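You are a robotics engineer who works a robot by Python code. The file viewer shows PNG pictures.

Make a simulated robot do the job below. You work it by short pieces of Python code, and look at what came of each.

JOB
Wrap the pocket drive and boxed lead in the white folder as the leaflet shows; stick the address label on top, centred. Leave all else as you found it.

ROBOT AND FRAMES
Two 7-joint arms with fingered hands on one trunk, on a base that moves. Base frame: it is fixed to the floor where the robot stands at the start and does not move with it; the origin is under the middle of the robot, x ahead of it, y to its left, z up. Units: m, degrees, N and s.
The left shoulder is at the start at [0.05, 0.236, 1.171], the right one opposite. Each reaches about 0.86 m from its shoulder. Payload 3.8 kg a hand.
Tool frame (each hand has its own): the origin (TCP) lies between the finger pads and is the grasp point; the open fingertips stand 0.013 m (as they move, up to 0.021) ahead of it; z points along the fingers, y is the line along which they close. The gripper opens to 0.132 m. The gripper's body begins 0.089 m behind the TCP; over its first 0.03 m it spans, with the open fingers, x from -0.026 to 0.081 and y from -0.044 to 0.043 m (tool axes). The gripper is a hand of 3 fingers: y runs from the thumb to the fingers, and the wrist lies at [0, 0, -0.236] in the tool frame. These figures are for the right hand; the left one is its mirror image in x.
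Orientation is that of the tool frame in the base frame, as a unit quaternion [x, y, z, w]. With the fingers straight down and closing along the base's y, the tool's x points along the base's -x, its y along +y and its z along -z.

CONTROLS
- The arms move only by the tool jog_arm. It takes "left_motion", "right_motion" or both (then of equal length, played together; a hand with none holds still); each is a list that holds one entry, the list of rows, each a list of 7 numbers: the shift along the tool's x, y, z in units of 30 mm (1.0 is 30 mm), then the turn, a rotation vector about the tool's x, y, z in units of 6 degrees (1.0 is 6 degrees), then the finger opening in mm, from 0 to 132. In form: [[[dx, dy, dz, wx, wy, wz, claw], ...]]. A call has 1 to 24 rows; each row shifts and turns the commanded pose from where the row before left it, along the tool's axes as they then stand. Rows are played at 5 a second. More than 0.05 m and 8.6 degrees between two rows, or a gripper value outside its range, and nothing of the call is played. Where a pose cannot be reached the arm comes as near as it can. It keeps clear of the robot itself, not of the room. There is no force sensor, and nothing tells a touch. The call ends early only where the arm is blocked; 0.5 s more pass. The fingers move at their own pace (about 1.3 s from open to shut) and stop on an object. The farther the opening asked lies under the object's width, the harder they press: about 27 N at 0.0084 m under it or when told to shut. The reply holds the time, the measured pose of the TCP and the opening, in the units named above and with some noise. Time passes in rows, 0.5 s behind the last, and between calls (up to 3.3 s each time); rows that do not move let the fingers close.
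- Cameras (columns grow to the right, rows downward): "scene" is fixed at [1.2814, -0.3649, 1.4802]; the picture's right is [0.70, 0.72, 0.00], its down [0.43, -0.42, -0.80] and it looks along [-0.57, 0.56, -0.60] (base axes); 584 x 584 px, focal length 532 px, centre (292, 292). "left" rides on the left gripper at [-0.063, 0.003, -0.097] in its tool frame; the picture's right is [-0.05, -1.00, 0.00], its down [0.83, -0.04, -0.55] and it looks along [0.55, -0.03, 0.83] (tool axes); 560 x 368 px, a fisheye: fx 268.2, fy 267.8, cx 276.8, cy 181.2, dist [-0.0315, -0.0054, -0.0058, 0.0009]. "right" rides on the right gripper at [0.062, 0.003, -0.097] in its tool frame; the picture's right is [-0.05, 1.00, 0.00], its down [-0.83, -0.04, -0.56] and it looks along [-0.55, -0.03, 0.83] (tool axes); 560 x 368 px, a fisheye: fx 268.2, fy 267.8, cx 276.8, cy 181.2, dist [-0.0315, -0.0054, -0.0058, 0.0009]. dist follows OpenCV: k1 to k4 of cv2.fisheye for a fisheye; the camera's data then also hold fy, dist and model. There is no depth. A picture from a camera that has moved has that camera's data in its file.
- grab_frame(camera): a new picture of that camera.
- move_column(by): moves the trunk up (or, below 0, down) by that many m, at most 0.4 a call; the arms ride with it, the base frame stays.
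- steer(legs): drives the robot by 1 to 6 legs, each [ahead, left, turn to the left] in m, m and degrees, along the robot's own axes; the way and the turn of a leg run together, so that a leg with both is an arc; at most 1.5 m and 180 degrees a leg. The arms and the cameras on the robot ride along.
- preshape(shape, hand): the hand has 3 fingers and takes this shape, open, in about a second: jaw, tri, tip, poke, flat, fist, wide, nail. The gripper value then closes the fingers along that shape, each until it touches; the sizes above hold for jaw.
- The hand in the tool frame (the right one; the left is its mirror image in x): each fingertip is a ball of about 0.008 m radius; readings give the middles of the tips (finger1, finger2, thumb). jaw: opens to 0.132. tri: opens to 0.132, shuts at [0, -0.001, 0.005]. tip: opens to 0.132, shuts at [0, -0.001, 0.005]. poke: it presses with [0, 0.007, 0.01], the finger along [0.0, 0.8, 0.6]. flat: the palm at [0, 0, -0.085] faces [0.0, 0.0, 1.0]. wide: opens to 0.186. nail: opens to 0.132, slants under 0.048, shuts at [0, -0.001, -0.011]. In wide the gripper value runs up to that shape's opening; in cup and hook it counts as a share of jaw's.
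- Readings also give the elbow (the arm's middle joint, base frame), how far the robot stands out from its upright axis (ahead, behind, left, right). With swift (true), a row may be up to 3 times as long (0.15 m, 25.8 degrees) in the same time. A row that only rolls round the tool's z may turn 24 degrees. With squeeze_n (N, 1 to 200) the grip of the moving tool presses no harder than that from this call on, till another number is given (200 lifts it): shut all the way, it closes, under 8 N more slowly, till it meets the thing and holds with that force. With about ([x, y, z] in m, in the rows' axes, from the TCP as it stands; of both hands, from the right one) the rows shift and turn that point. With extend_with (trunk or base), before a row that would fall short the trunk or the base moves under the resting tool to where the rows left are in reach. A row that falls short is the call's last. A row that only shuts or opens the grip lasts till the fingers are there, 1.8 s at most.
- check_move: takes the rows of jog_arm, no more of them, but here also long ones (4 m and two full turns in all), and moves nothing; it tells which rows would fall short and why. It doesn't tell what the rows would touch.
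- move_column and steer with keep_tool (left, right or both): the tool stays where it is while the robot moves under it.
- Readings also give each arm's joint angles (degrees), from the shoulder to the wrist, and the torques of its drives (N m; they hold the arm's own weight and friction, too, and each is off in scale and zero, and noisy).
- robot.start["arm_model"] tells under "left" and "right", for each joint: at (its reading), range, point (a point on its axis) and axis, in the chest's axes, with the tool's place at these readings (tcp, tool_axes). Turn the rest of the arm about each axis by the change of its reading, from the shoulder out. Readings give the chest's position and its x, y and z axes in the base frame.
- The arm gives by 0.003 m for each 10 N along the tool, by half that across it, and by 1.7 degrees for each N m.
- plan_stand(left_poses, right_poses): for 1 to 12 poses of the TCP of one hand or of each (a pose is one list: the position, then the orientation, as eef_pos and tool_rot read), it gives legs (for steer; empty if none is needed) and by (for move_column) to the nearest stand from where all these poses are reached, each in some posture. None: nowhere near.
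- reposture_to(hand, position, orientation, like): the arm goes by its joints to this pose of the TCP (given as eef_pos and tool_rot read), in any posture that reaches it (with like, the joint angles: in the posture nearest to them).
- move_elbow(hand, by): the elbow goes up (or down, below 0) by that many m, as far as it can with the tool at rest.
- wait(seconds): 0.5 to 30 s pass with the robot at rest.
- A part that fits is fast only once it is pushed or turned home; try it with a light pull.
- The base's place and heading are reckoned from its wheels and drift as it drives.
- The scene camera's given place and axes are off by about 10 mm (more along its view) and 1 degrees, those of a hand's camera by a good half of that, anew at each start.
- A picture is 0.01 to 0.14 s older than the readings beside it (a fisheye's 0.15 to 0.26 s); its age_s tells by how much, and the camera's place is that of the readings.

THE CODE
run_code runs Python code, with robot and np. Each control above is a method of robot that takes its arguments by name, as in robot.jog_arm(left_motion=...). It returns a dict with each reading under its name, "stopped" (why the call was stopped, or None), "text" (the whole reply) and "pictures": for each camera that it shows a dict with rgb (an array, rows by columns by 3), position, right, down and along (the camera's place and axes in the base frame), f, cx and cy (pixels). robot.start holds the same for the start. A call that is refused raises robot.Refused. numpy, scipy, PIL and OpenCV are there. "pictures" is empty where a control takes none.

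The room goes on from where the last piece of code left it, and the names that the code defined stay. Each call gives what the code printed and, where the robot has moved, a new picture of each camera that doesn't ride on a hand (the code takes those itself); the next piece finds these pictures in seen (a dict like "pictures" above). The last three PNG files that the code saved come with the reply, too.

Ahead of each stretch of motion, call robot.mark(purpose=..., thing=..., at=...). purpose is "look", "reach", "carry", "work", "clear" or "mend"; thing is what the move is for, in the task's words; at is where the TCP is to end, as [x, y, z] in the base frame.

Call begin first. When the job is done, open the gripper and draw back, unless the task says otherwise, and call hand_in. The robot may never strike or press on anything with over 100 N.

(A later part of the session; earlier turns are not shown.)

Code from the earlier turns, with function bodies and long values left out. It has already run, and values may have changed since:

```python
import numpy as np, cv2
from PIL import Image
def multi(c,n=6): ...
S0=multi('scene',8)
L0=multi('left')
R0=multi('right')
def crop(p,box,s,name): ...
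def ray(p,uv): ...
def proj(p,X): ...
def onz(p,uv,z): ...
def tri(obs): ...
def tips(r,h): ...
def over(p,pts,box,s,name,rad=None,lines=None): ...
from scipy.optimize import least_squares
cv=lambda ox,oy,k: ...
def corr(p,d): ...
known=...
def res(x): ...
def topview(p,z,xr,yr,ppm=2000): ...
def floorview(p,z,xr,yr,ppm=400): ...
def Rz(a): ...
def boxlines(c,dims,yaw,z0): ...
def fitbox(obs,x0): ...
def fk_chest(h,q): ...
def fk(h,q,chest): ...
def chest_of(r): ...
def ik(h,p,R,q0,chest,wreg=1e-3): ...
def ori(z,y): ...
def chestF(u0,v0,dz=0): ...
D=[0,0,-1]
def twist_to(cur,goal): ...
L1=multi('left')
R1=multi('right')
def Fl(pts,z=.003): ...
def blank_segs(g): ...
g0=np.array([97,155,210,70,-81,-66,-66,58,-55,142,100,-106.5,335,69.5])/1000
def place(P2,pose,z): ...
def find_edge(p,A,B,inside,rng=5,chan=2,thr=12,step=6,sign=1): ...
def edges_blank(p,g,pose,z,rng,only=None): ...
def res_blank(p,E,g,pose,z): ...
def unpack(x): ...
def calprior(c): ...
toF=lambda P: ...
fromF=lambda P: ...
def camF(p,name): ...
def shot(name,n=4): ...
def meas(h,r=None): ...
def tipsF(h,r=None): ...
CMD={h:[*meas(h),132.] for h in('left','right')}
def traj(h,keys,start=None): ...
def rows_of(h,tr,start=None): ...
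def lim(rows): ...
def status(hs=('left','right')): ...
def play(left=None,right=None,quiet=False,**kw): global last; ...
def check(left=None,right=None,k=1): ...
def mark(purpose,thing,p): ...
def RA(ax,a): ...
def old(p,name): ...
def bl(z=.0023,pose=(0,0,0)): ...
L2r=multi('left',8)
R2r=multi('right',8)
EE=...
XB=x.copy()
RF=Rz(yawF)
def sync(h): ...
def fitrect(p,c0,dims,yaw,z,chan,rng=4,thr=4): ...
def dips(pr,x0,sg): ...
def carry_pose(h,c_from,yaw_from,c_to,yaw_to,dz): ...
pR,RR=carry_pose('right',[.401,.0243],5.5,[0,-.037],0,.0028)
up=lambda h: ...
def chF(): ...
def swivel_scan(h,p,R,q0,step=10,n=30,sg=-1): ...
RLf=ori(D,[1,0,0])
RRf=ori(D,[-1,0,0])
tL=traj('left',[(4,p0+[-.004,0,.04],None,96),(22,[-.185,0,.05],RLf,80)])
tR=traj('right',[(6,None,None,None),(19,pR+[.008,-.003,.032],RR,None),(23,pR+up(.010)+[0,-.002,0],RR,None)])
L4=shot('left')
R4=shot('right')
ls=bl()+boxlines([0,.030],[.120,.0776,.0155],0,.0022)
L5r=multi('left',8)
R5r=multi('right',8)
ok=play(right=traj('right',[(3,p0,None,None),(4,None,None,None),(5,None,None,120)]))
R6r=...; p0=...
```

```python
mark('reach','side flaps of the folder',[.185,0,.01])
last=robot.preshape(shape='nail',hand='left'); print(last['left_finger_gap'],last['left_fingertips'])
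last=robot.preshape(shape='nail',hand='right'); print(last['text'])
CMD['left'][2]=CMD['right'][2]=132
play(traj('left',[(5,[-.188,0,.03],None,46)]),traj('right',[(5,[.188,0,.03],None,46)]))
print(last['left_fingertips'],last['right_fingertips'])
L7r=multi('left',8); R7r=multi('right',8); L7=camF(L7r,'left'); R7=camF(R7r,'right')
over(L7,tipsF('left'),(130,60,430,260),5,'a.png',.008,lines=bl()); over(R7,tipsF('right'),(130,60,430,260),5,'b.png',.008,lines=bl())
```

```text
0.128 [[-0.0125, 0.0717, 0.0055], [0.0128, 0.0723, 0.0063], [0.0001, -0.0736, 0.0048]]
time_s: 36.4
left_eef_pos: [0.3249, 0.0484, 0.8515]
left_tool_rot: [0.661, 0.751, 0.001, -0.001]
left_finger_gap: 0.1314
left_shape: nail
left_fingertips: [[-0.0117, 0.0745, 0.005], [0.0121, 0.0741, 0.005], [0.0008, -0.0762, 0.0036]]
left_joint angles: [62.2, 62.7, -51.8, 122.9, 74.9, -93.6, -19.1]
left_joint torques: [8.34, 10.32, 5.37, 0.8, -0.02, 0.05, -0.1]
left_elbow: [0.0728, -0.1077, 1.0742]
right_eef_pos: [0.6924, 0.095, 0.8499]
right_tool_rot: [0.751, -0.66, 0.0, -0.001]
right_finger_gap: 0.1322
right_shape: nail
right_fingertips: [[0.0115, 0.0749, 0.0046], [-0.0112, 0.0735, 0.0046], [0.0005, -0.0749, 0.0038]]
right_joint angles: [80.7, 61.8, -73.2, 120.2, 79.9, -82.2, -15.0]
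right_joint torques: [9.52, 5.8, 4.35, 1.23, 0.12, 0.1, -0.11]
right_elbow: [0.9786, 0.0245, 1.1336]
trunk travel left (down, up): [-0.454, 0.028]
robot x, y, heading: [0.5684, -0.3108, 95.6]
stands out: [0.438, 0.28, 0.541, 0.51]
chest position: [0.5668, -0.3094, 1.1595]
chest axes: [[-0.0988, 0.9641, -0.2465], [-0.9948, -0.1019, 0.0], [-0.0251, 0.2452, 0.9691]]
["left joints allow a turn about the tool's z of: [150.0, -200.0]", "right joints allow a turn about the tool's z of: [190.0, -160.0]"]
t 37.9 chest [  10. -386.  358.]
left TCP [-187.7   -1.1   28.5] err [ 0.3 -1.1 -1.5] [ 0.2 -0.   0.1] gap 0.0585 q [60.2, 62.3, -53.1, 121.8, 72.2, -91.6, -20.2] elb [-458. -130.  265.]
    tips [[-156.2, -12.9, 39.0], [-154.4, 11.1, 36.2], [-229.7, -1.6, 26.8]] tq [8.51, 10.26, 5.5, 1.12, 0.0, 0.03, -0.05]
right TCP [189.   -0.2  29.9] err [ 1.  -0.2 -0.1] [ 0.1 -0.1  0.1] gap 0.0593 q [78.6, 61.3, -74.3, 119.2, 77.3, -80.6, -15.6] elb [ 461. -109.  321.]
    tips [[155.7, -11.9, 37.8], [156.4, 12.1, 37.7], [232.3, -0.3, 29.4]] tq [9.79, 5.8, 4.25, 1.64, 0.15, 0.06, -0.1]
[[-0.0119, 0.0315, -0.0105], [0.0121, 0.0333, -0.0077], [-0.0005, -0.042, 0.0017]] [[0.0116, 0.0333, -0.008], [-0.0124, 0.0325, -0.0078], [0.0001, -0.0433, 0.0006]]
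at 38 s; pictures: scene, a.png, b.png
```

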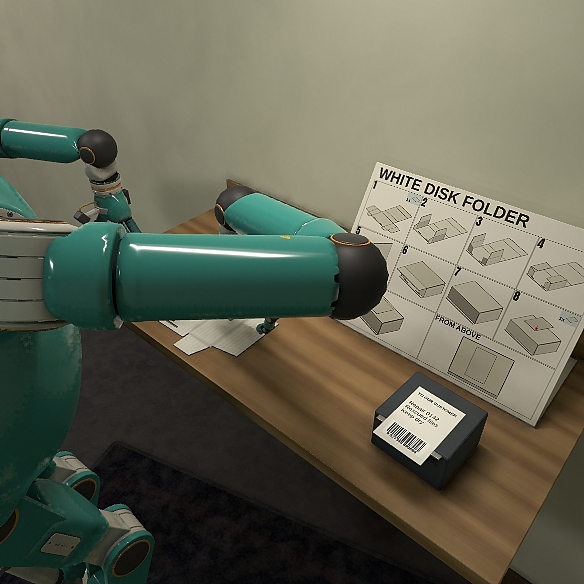

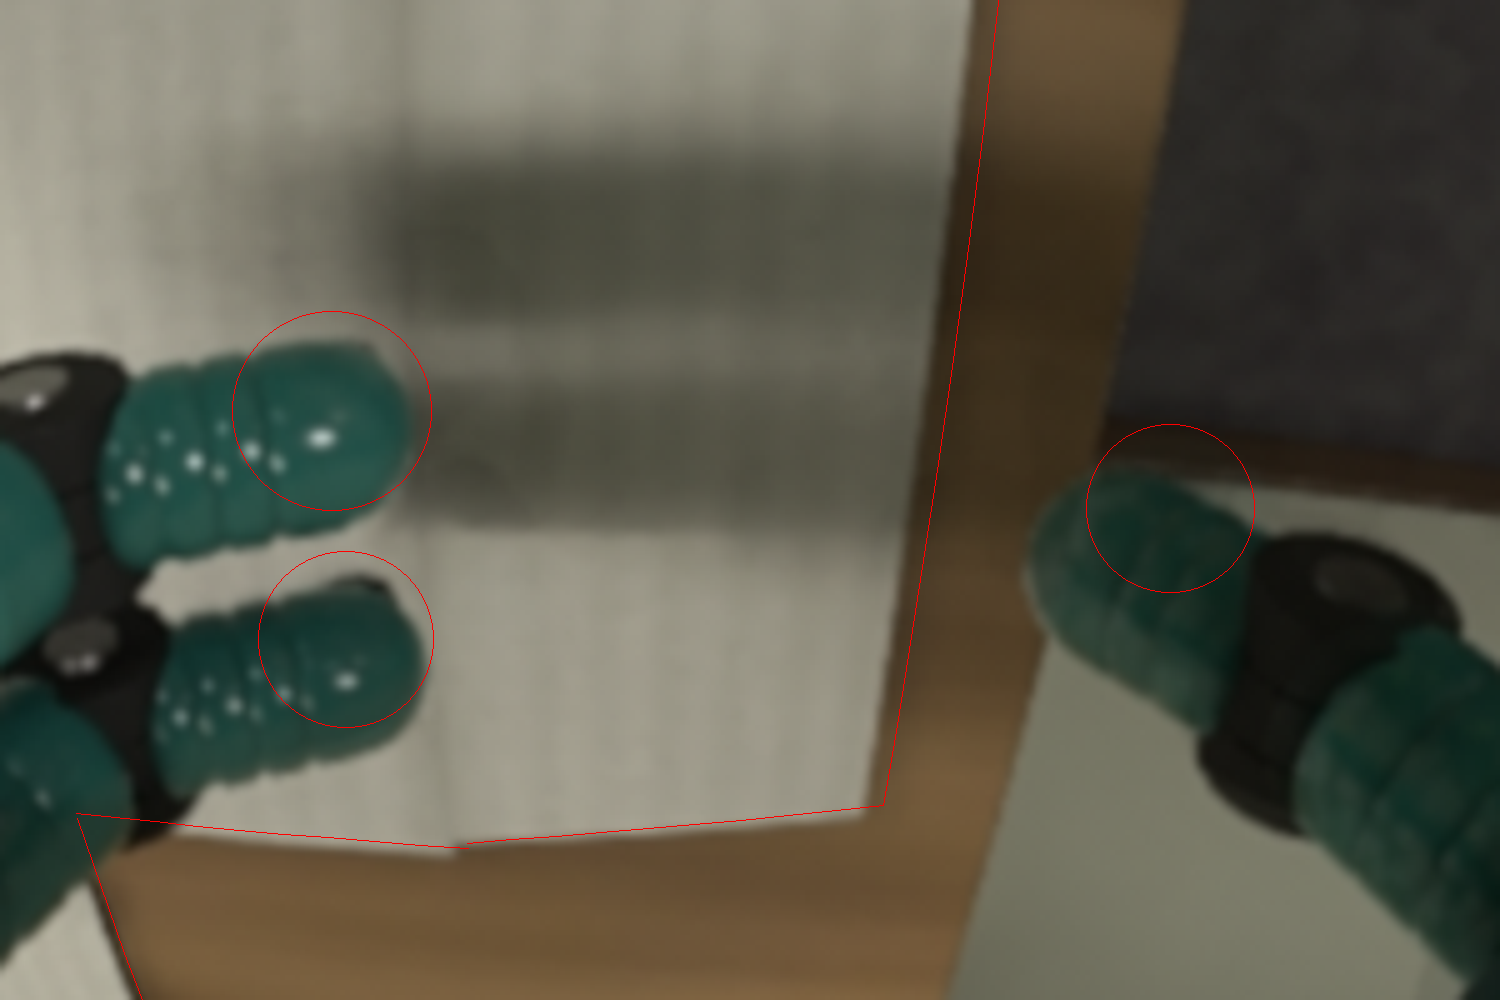

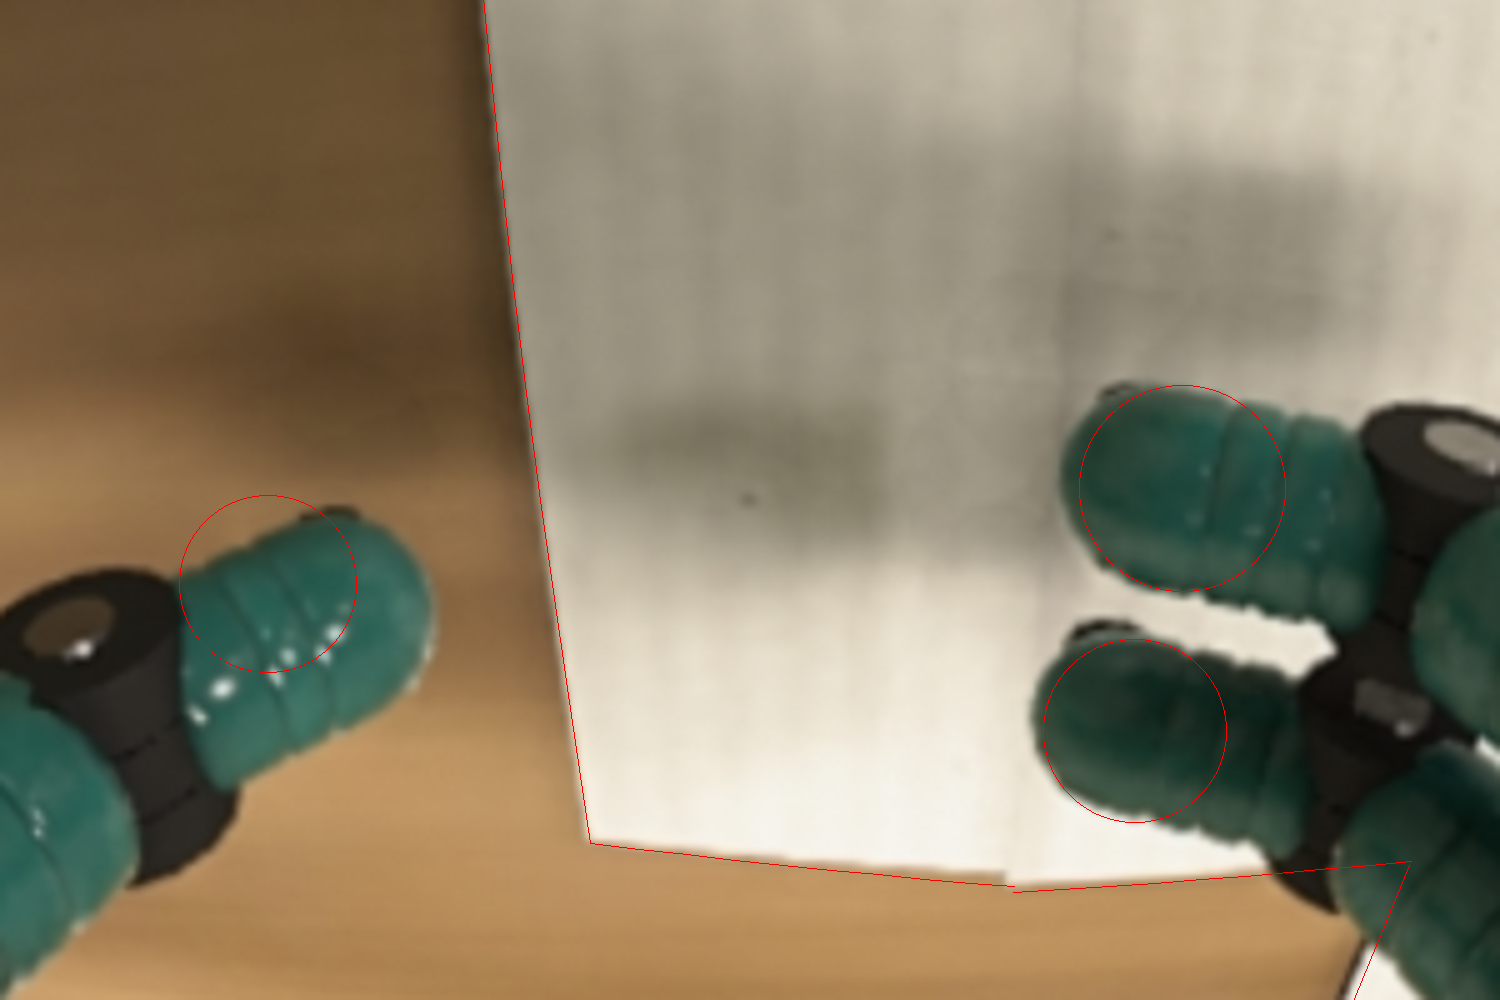

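```python
last=robot.wait(seconds=.5); status(); print(last['left_fingertips'],last['right_fingertips'])
L7r=multi('left',8); R7r=multi('right',8); S7=shot('scene',8)
views=[(S0,0,0),(L0,1,0),(R0,2,0),(L1,1,1),(R1,2,1),(L2r,1,1),(R2r,2,1),(L5r,1,1),(R5r,2,1),(R6r,2,1),(L7r,1,1),(R7r,2,1)]
nv=len(views); x=np.r_[XB,np.zeros(6*nv)]
def cams(x): 
    c=x[:18].reshape(3,6); e=x[39:].reshape(nv,6); return [corr(corr(p,e[n]),c[i]) for n,(p,i,j) in enumerate(views)]
def f2(x):
    c,z,ps,g=unpack(x); cs=cams(x); e=x[39:].reshape(nv,6)
    o=[res_blank(q,E,g,ps[j],z)/.5 for q,(p,i,j),E in zip(cs,views,EE)]
    o+=[(proj(corr(views[i][0],c[i]),X)[0]-uv)/(1. if i==0 else 2.) for i,X,uv in known]
    return np.concatenate(o+[calprior(c),(g-g0)/.002,[(g[3]-.07)/1e-4],(e[:,:3]/.0004).ravel(),(e[:,3:]/.002).ravel()])
for rng in (7,3):
    c,z,ps,g=unpack(x); EE=[edges_blank(q,g,ps[j],z,rng) for q,(p,i,j) in zip(cams(x),views)]
    so=least_squares(f2,x,loss='soft_l1',x_scale=np.r_[np.full(19,.001),[.001,.001,.1]*2,np.full(14+6*nv,.001)],max_nfev=25); x=so.x
    c,z,ps,g=unpack(x); print([len(E) for E in EE],[round(float(np.median(np.abs(res_blank(q,E,g,ps[j],z)))),2) for q,(p,i,j),E in zip(cams(x),views,EE)])
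print(c,z,ps,g*1000,x[39:].reshape(nv,6)*1000,sep='\n')
over(S7,tipsF('right'),(235,300,295,350),20,'a.png',.008)
```

```text
left TCP [-187.7   -1.1   28.7] err [ 0.3 -1.1 -1.3] [ 0.2 -0.   0.1] gap 0.0471 q [60.2, 62.3, -53.1, 121.8, 72.2, -91.6, -20.2] elb [-458. -130.  265.]
    tips [[-157.5, -12.7, 39.7], [-158.2, 10.8, 39.6], [-219.8, -1.7, 40.3]] tq [8.24, 10.56, 5.33, 0.96, -0.03, 0.07, -0.09]
right TCP [188.9  -0.2  30.2] err [ 0.9 -0.2  0.2] [ 0.1 -0.1  0.2] gap 0.0471 q [78.6, 61.3, -74.3, 119.2, 77.4, -80.6, -15.6] elb [ 461. -109.  321.]
    tips [[159.4, -11.9, 41.1], [158.7, 11.3, 40.9], [222.3, -0.3, 41.2]] tq [9.65, 6.04, 4.17, 1.6, 0.11, 0.09, -0.12]
[[-0.0117, 0.0302, -0.011], [0.0118, 0.0295, -0.0109], [-0.0005, -0.0321, -0.0116]] [[0.0116, 0.0295, -0.011], [-0.0116, 0.0301, -0.0107], [0.0002, -0.0335, -0.0109]]
[94, 76, 99, 83, 134, 153, 46, 92, 181, 111, 106, 106] [0.05, 0.08, 0.13, 0.11, 0.1, 0.08, 0.04, 0.11, 0.07, 0.06, 0.09, 0.1]
[94, 74, 98, 84, 134, 158, 46, 111, 182, 112, 105, 108] [0.05, 0.07, 0.12, 0.08, 0.09, 0.08, 0.04, 0.08, 0.09, 0.09, 0.06, 0.09]
[[ 0.0088  0.003   0.0092 -0.0109 -0.0053  0.0056]
 [ 0.0018  0.0091 -0.0019  0.0078  0.0054 -0.0063]
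 [-0.0002  0.0041  0.0014 -0.005  -0.0012 -0.0121]]
0.8044710890200818
[[0.5075 0.0762 6.0501]
 [0.5094 0.0727 7.2466]]
[  96.9005  155.859   211.1342   70.      -81.5395  -64.1049  -66.       57.8327  -55.1056  142.445   100.0015 -107.1448  335.4736   69.0485]
[[-0.0014 -0.0265 -0.0269  1.9528 -0.1526 -0.4712]
 [-0.0914  0.2852  0.0448 -2.2345 -4.1882  2.6493]
 [-0.0616  0.0531  0.5423  0.4473 -0.5121  0.2254]
 [ 0.6034 -0.3547 -0.2746  1.7534  1.4435  0.4528]
 [-0.2419  0.2579  0.0585 -0.0217 -0.8608 -1.5653]
 [-0.219   0.0245  0.0479 -0.0719  0.0509 -1.1719]
 [-0.0204 -0.1243 -0.0933  0.6726  0.2661 -0.4388]
 [ 1.1031  0.7508  0.6963 -0.2405  2.7695 -2.6589]
 [-0.027  -0.6939 -0.2688  0.1893 -0.5138  0.0446]
 [ 0.8777 -0.6465  0.2936  0.9191  0.4512  1.1895]
 [-0.3199 -0.4559 -0.2695  0.7275 -0.1008 -0.047 ]
 [-0.1189  0.6177 -0.832  -2.4957  0.8193 -0.0589]]
at 39 s; pictures: scene, a.png
```

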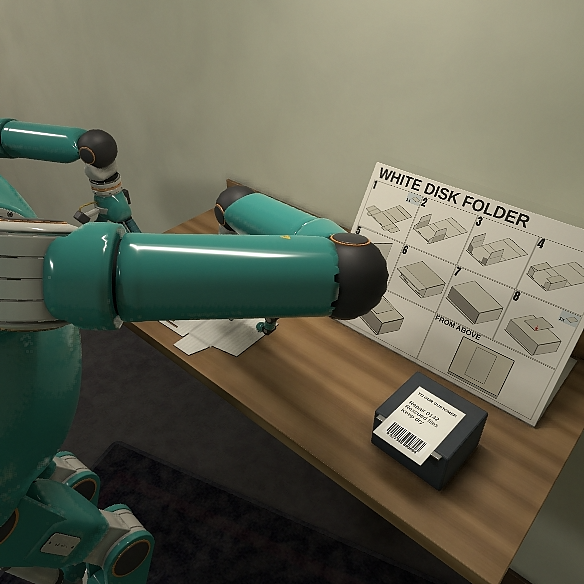

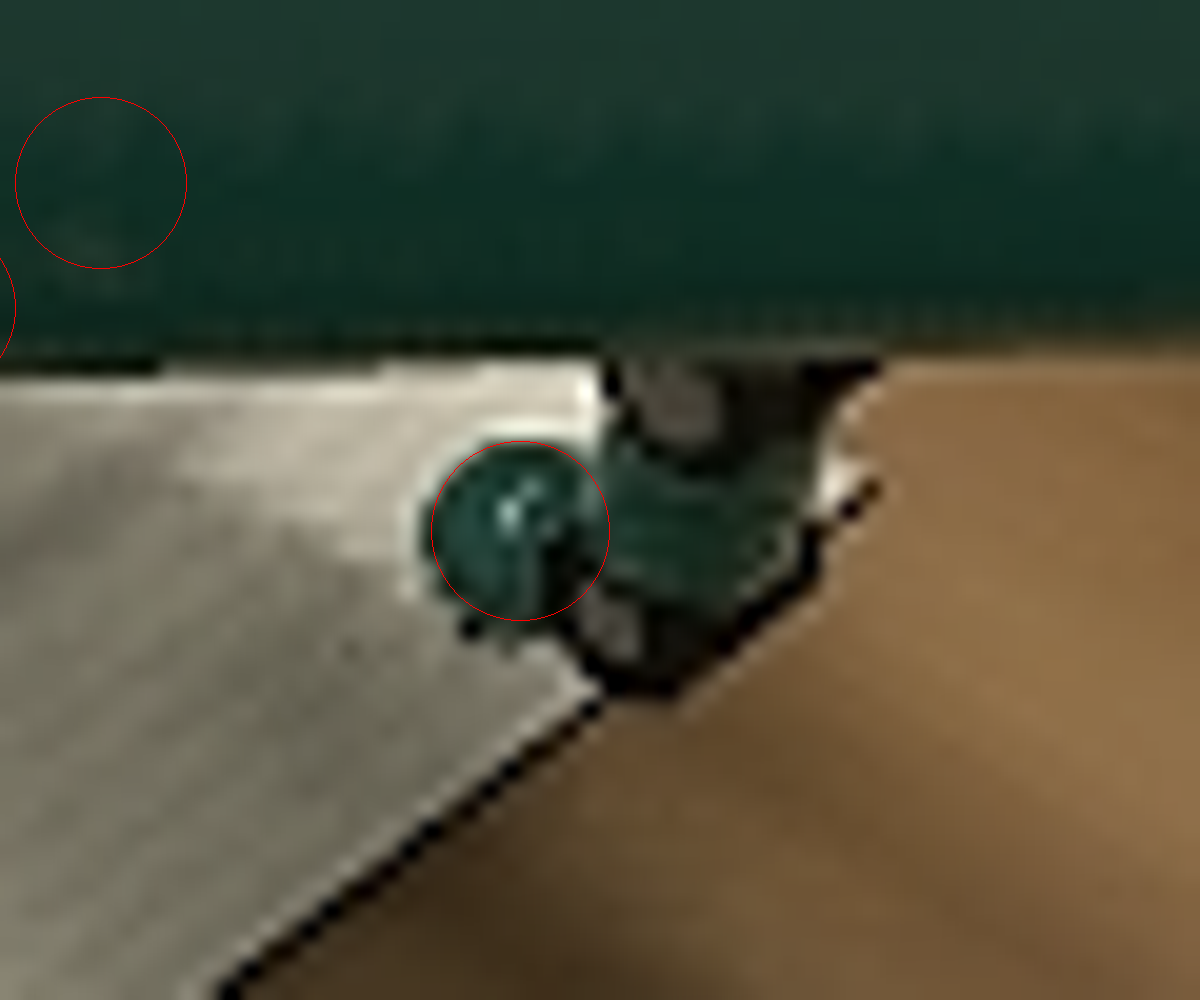

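```python
XB=x[:39].copy(); c,z,ps,g=unpack(XB); CAL=dict(scene=c[0],left=c[1],right=c[2]); GB=g.copy()
oldc={h:(fromF(CMD[h][0]),RF@CMD[h][1]) for h in CMD}
ZT=0.8020
OF=np.r_[ps[1][:2],ZT]; yawF=ps[1][2]; RF=Rz(yawF); OF0=np.r_[ps[0][:2],ZT]; RF0=Rz(ps[0][2])
for h in CMD: CMD[h][0]=toF(oldc[h][0]); CMD[h][1]=RF.T@oldc[h][1]
def camT(p,h):
    P,R=meas(h); q=dict(p); q['position']=(p['position']-P)@R
    for k in('right','down','along'): q[k]=p[k]@R
    return q
L7=camF(L7r,'left'); R7=camF(R7r,'right'); RT=camT(R7,'right'); LT=camT(L7,'left')
def onx(p,uv,x):
    d=ray(p,uv); return p['position']+d*(x-p['position'][0])/d[0]
k5=cv(130,60,5)
for w in (.004,.005,.006):
    print('thumb nail',onx(RT,k5(358,513),w)*1000,onx(RT,k5(300,517),w)*1000,'f2 nail',onx(RT,k5(1068,635),-.012+w)*1000,'f1',onx(RT,k5(1100,392),.012+w)*1000)
for w in (.008,.009,.010): print('dip',onx(RT,k5(68,628),w)*1000,onx(LT,k5(1360,585),-w)*1000)
g2=lambda p:dict(p,rgb=(255*(p['rgb']/255.)**.6).astype(np.uint8))
over(g2(R7),tipsF('right'),(90,130,240,260),8,'a.png',.008); over(g2(L7),tipsF('left'),(320,120,470,250),8,'b.png',.008)
S7=shot('scene',12); over(g2(S7),tipsF('right'),(250,314,286,342),30,'c.png',.008)
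STc=camT(S7,'right'); k20=cv(235,300,20)
for uv in ((465,630),(510,650),(510,530),(605,640),(680,400)): print(uv,[np.round(onx(STc,k20(*uv),w)*1000,1) for w in(-.005,0,.005,.009)])
```

```text
thumb nail [  4.     -34.7076   4.3287] [  4.     -40.231    4.1602] f2 nail [-8.     27.3573 -0.6523] f1 [16.     27.6796 -1.8333]
thumb nail [  5.     -34.0418   2.5386] [  5.     -39.4657   2.3732] f2 nail [-7.     26.9853 -2.0504] f1 [17.     27.095  -3.9754]
thumb nail [  6.     -33.376    0.7486] [  6.     -38.7004   0.5862] f2 nail [-6.     26.6133 -3.4484] f1 [18.     26.5103 -6.1176]
dip [  8.     -52.703  -18.3633] [ -8.     -51.2048 -22.7241]
dip [  9.     -51.6361 -19.8517] [ -9.     -50.1338 -24.4075]
dip [ 10.     -50.5692 -21.3402] [-10.     -49.0628 -26.091 ]
(465, 630) [array([ -5. , -21.5,  12.6]), array([  0. , -26.5,   6.2]), array([  5. , -31.5,  -0.1]), array([  9. , -35.5,  -5.2])]
(510, 650) [array([ -5. , -27.1,  11.8]), array([  0. , -32.1,   5.5]), array([  5. , -37. ,  -0.8]), array([  9. , -41. ,  -5.9])]
(510, 530) [array([ -5. , -28.1,  -3.3]), array([  0. , -33. ,  -9.5]), array([  5. , -38. , -15.6]), array([  9. , -41.9, -20.6])]
(605, 640) [array([ -5. , -39.2,   3.7]), array([  0. , -44.1,  -2.5]), array([  5. , -48.9,  -8.8]), array([  9. , -52.8, -13.8])]
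(680, 400) [array([ -5. , -50. , -30.6]), array([  0. , -54.7, -36.6]), array([  5. , -59.4, -42.5]), array([  9. , -63.2, -47.2])]
at 39 s; pictures: a.png, b.png, c.png
```

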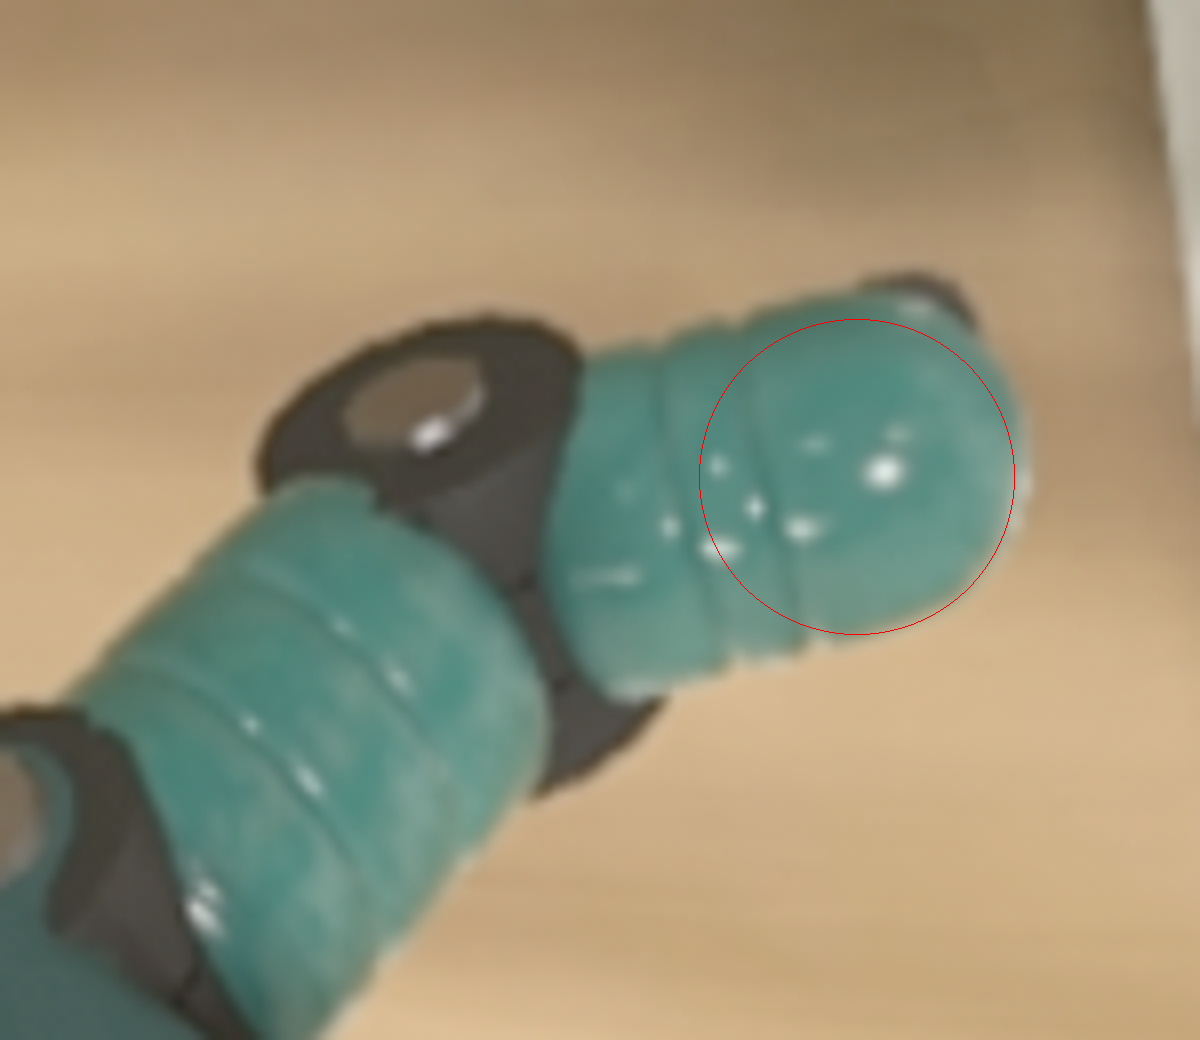

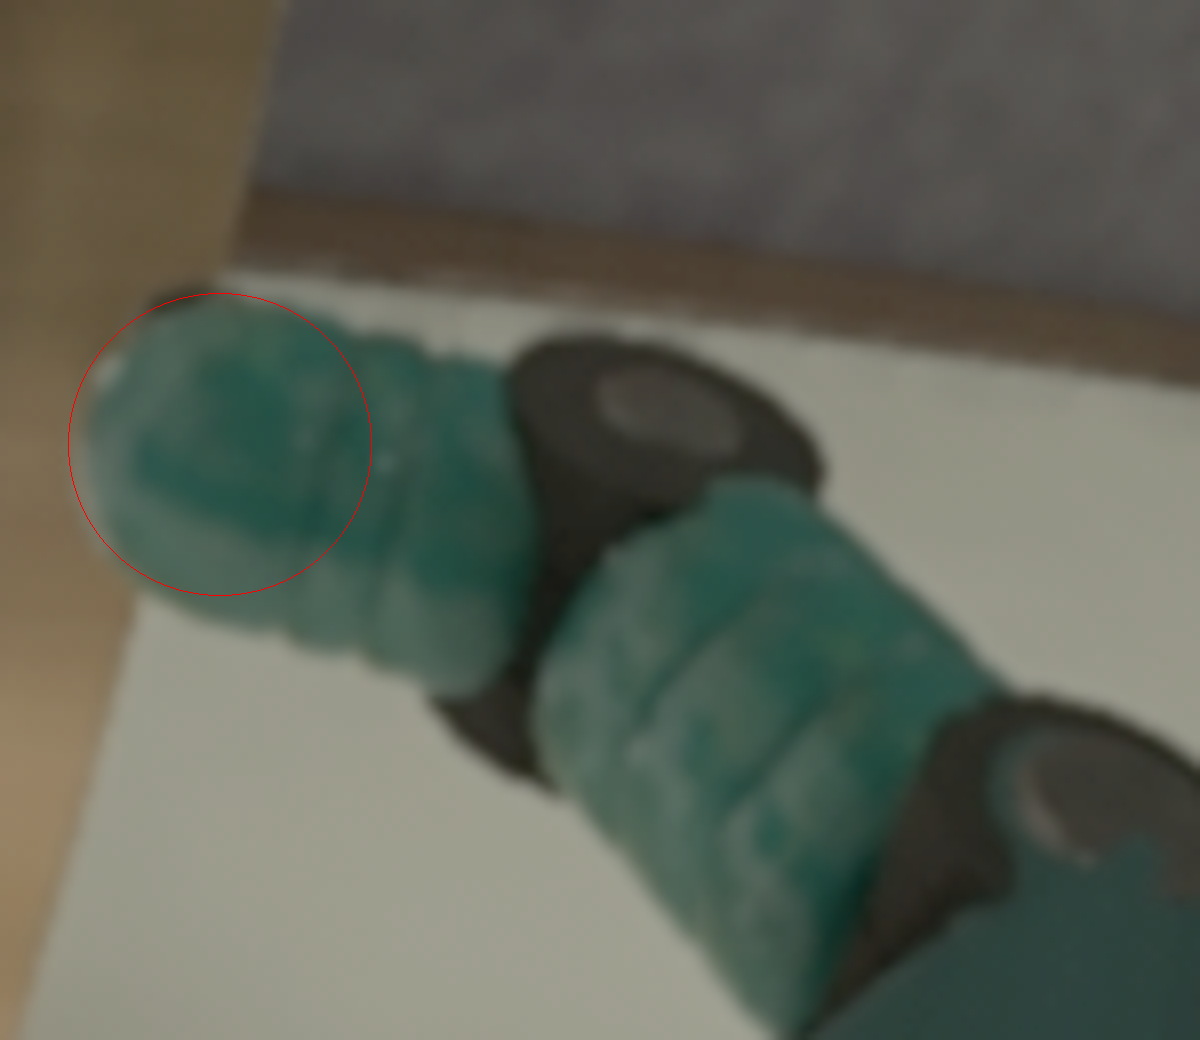

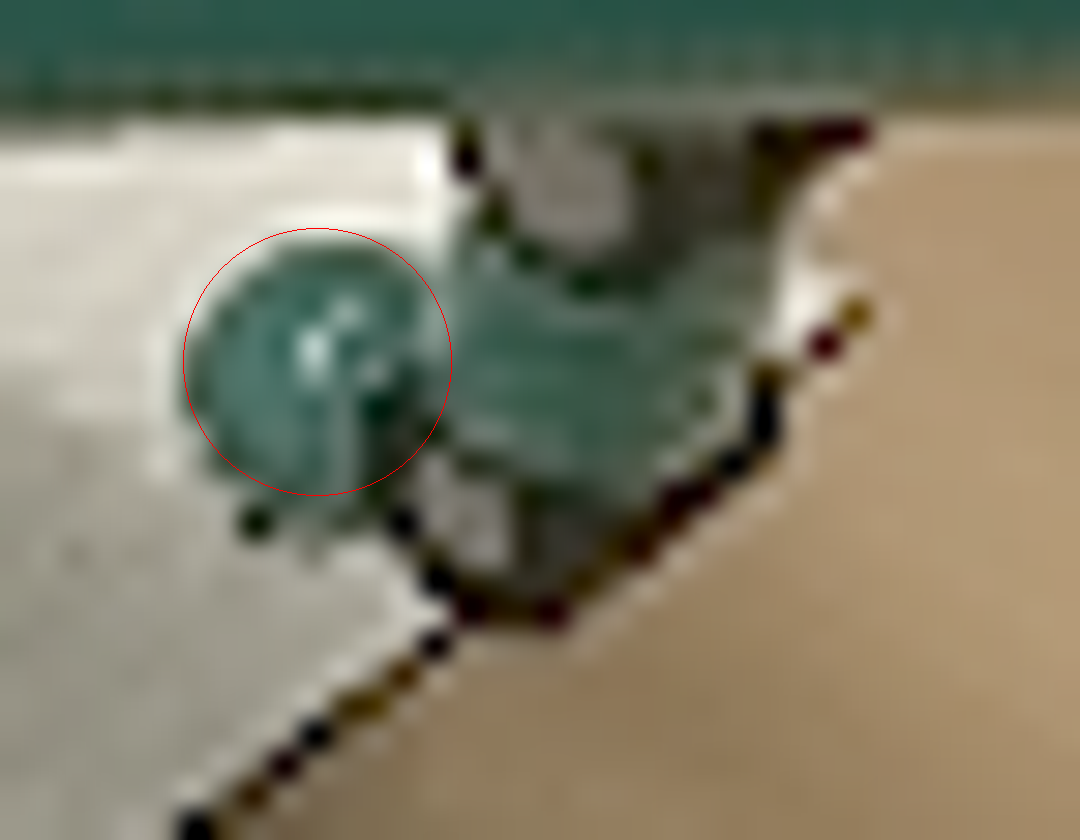

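```python
SG={'left':-1,'right':1}; RH={'left':RLf,'right':RRf}
NAIL=np.array([0,-.0295,-.0005])
def lean(h,a,pitch=0): return RA('x',pitch)@RA('y',SG[h]*a)@RH[h]   # top of the hand outward by a
def at(pt,R,tool=NAIL): return np.array(pt,float)-R@tool
def nailF(h): p,R=meas(h); return p+R@NAIL
sync('left'); sync('right')
T={}
for h in SG:
    R=lean(h,4); T[h]=traj(h,[(4,at([SG[h]*.2165,0,.004],R),R,46),(7,at([SG[h]*.216,0,-.002],R),R,46)])
mark('reach','side flaps of the folder',T['right'][-1][0])
play(T['left'],T['right'])
def look2(box=(130,60,430,260),s=4,lines=None,n=4):
    global LL,RR_
    LL=shot('left',n); RR_=shot('right',n)
    a=over(g2(LL),[nailF('left')],box,s,None,lines=lines); b=over(RR_,[nailF('right')],box,s,None,lines=lines)
    a.save('a.png'); b.save('b.png')
print(nailF('left'),nailF('right'),last['left_fingertips'],last['right_fingertips'])
look2(lines=bl())
```

```text
["left joints allow a turn about the tool's z of: [150.0, -210.0]", "right joints allow a turn about the tool's z of: [210.0, -150.0]"]
t 40.5 chest [   9. -386.  357.]
left TCP [-186.3    1.3    0.8] err [0.2 1.3 1.2] [ 0.1  0.1 -0.1] gap 0.0478 q [56.0, 62.5, -53.0, 119.6, 70.5, -85.4, -23.7] elb [-464. -144.  250.]
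    tips [[-155.8, -10.7, 14.1], [-156.1, 13.6, 13.7], [-219.0, 1.1, 9.9]] tq [7.83, 10.39, 5.37, 1.3, 0.0, 0.1, -0.06]
right TCP [187.4  -0.    0. ] err [ 0.9 -0.   0.4] [-0.3  0.2 -0.2] gap 0.0445 q [74.1, 61.8, -74.2, 117.2, 75.6, -74.4, -18.8] elb [ 469. -119.  305.]
    tips [[157.0, -11.3, 13.0], [157.7, 12.3, 12.1], [220.4, 0.0, 10.0]] tq [9.1, 6.74, 4.27, 1.61, 0.08, 0.21, -0.12]
[-0.2158  0.0014 -0.0007] [ 0.2169 -0.0001 -0.0016] [[-0.0119, 0.0314, -0.0112], [0.0124, 0.031, -0.0108], [-0.0003, -0.032, -0.0113]] [[0.0114, 0.0312, -0.0107], [-0.0122, 0.0306, -0.01], [-0.0001, -0.0322, -0.0124]]
at 41 s; pictures: scene, a.png, b.png
```

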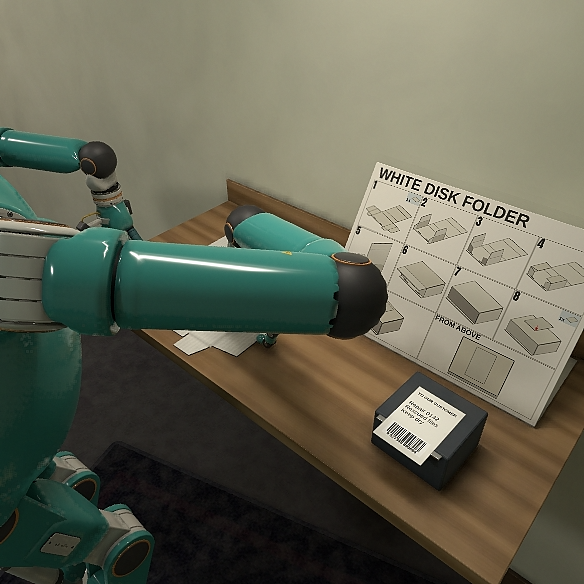

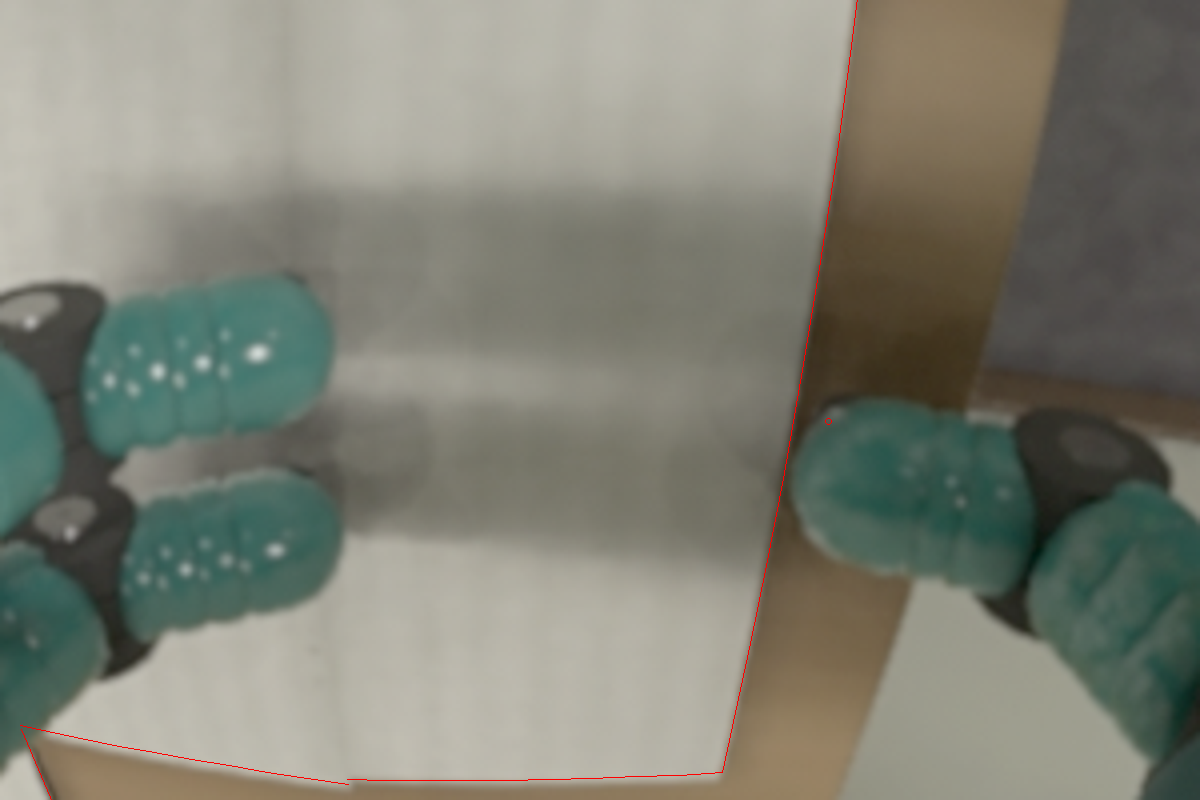

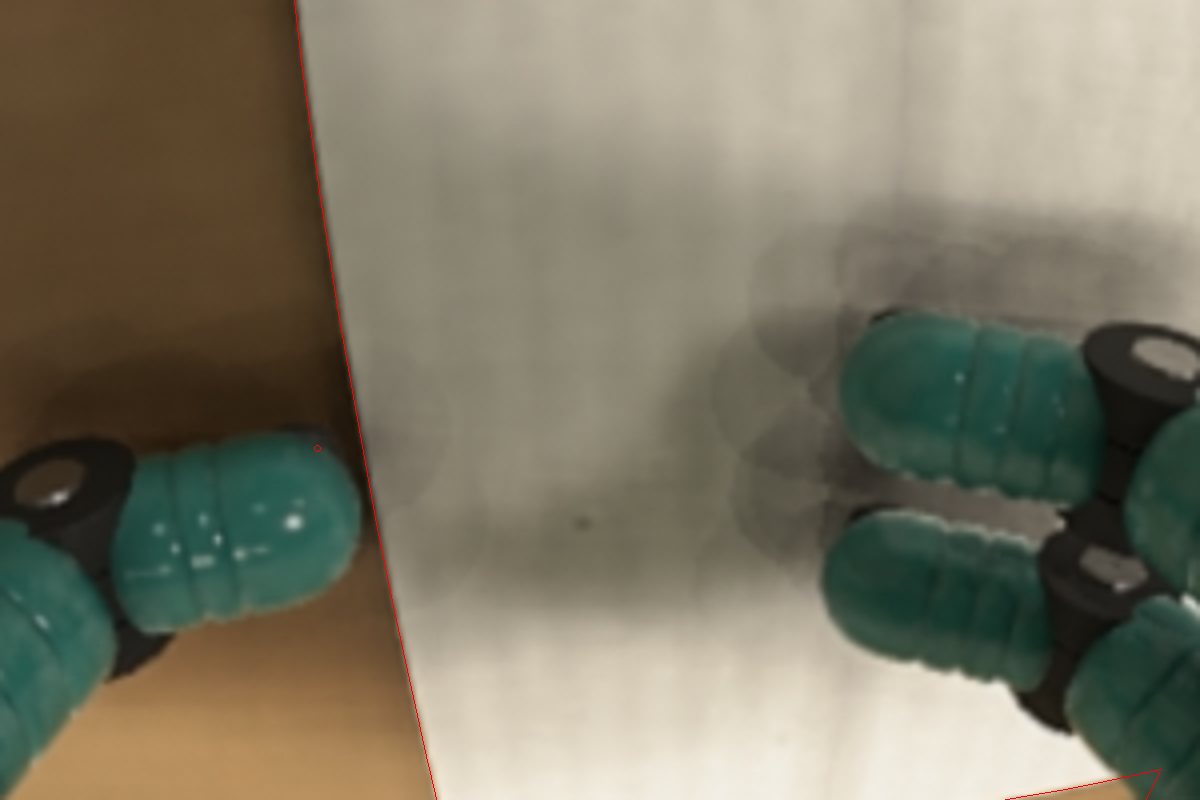

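```python
def green(p):
    a=p['rgb'].astype(float); return (a[...,1]-a[...,0])/(a[...,1]+a[...,0]+10)
def tipshift(p,ref,box):
    a=np.clip(green(p),.03,.15)[box[1]:box[3],box[0]:box[2]].astype(np.float32); b=np.clip(green(ref),.03,.15)[box[1]:box[3],box[0]:box[2]].astype(np.float32)
    W=np.eye(2,3,dtype=np.float32); _,W=cv2.findTransformECC(b,a,W,cv2.MOTION_TRANSLATION); return np.round(W[:,2],2)
print('L thumb',tipshift(LL,L7,(322,150,365,210)),'L fingers',tipshift(LL,L7,(180,120,225,225)))
print('R thumb',tipshift(RR_,R7,(180,158,228,220)),'R fingers',tipshift(RR_,R7,(328,128,370,235)))
def side(ims,name):
    W=sum(i.width for i in ims); o=Image.new('RGB',(W,max(i.height for i in ims))); x=0
    for i in ims: o.paste(i,(x,0)); x+=i.width
    o.save(name)
side([over(g2(p),None,(310,140,420,240),7,None) for p in(L7,LL)],'a.png')
side([over(g2(p),None,(130,140,240,240),7,None) for p in(R7,RR_)],'b.png')
```

```text
L thumb [-2.15  2.6 ] L fingers [-1.78 -0.31]
R thumb [2.48 1.66] R fingers [ 0.99 -0.52]
at 41 s; pictures: a.png, b.png
```

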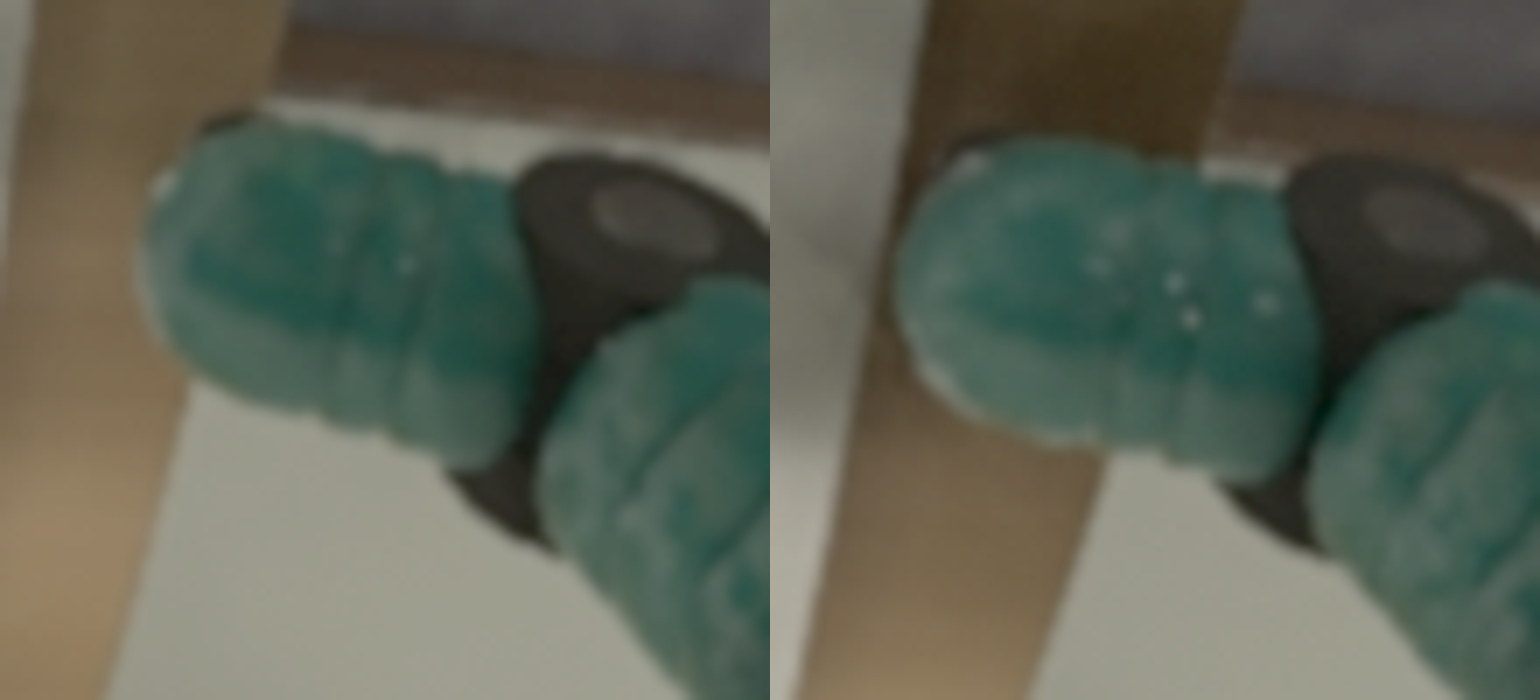

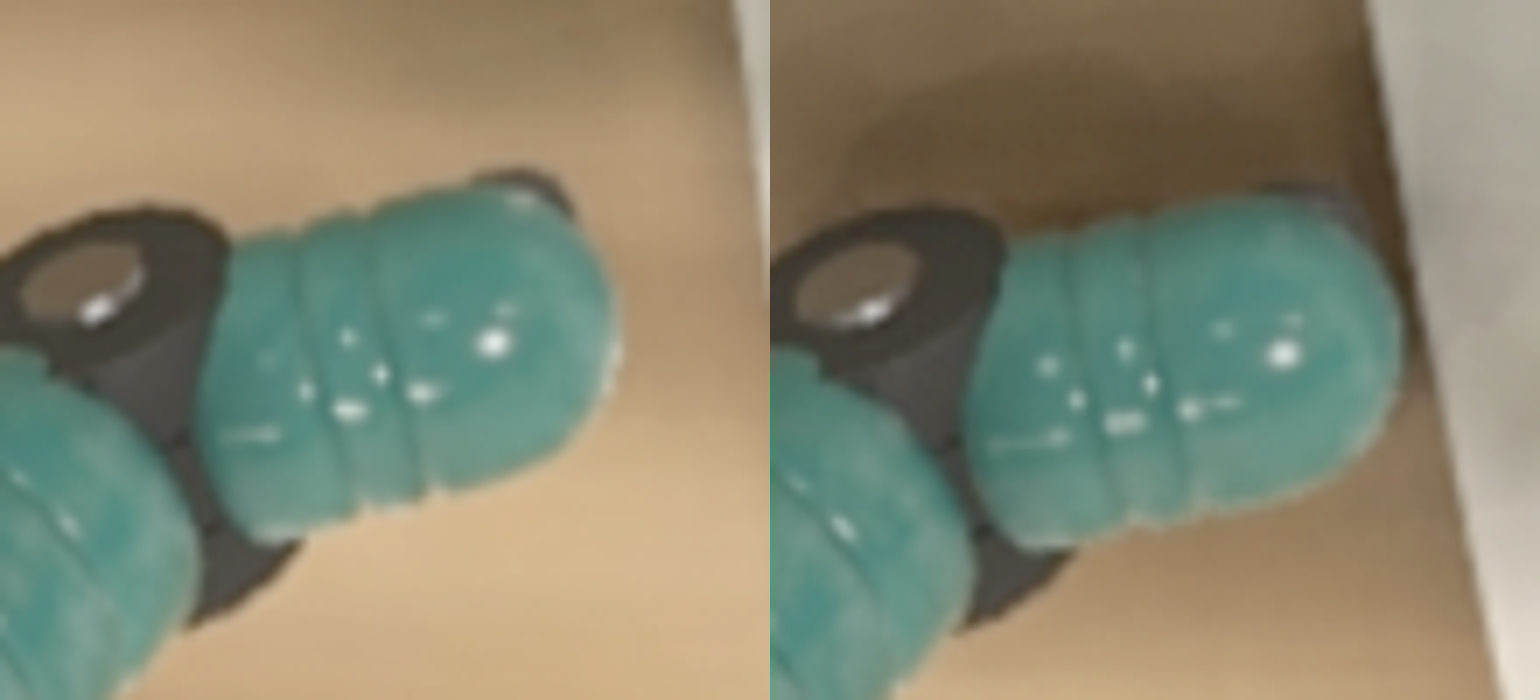

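```python
tL=traj('left',[(5,CMD['left'][0]+[.0080,0,0],None,None)]); tR=traj('right',[(5,CMD['right'][0]+[-.0090,0,0],None,None)])
mark('work','side flaps of the folder',tR[-1][0])
play(tL,tR); print(nailF('left'),nailF('right'))
look2(box=(100,0,460,300),s=3.5,lines=bl())
side([over(g2(LL),None,(290,130,400,230),7,None,lines=bl()),over(g2(RR_),None,(150,130,260,230),7,None,lines=bl())],'c.png')
print('L thumb',tipshift(LL,L7,(322,150,365,210)),'R thumb',tipshift(RR_,R7,(180,158,228,220)))
```

```text
["left joints allow a turn about the tool's z of: [150.0, -210.0]", "right joints allow a turn about the tool's z of: [210.0, -150.0]"]
t 41.9 chest [   9. -386.  357.]
left TCP [-178.3    1.3    0.5] err [0.2 1.3 0.9] [ 0.1  0.1 -0.1] gap 0.0478 q [56.6, 61.3, -53.4, 119.5, 70.1, -86.0, -22.7] elb [-459. -142.  250.]
    tips [[-147.8, -10.7, 13.8], [-148.1, 13.6, 13.4], [-211.0, 1.1, 9.6]] tq [8.18, 10.28, 5.31, 1.31, 0.01, 0.13, -0.12]
right TCP [178.    0.3  -0.1] err [0.4 0.3 0.3] [-0.2  0.1 -0.3] gap 0.0478 q [74.4, 60.2, -74.3, 116.8, 75.2, -74.9, -17.6] elb [ 463. -112.  298.]
    tips [[147.6, -11.0, 12.8], [148.2, 12.6, 12.0], [211.9, 0.3, 9.7]] tq [9.83, 5.72, 4.52, 1.89, 0.13, 0.44, -0.14]
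[-0.2078  0.0014 -0.001 ] [ 0.2074  0.0001 -0.0017]
L thumb [-2.3   2.63] R thumb [0.69 1.89]
at 42 s; pictures: scene, a.png, b.png, c.png
```

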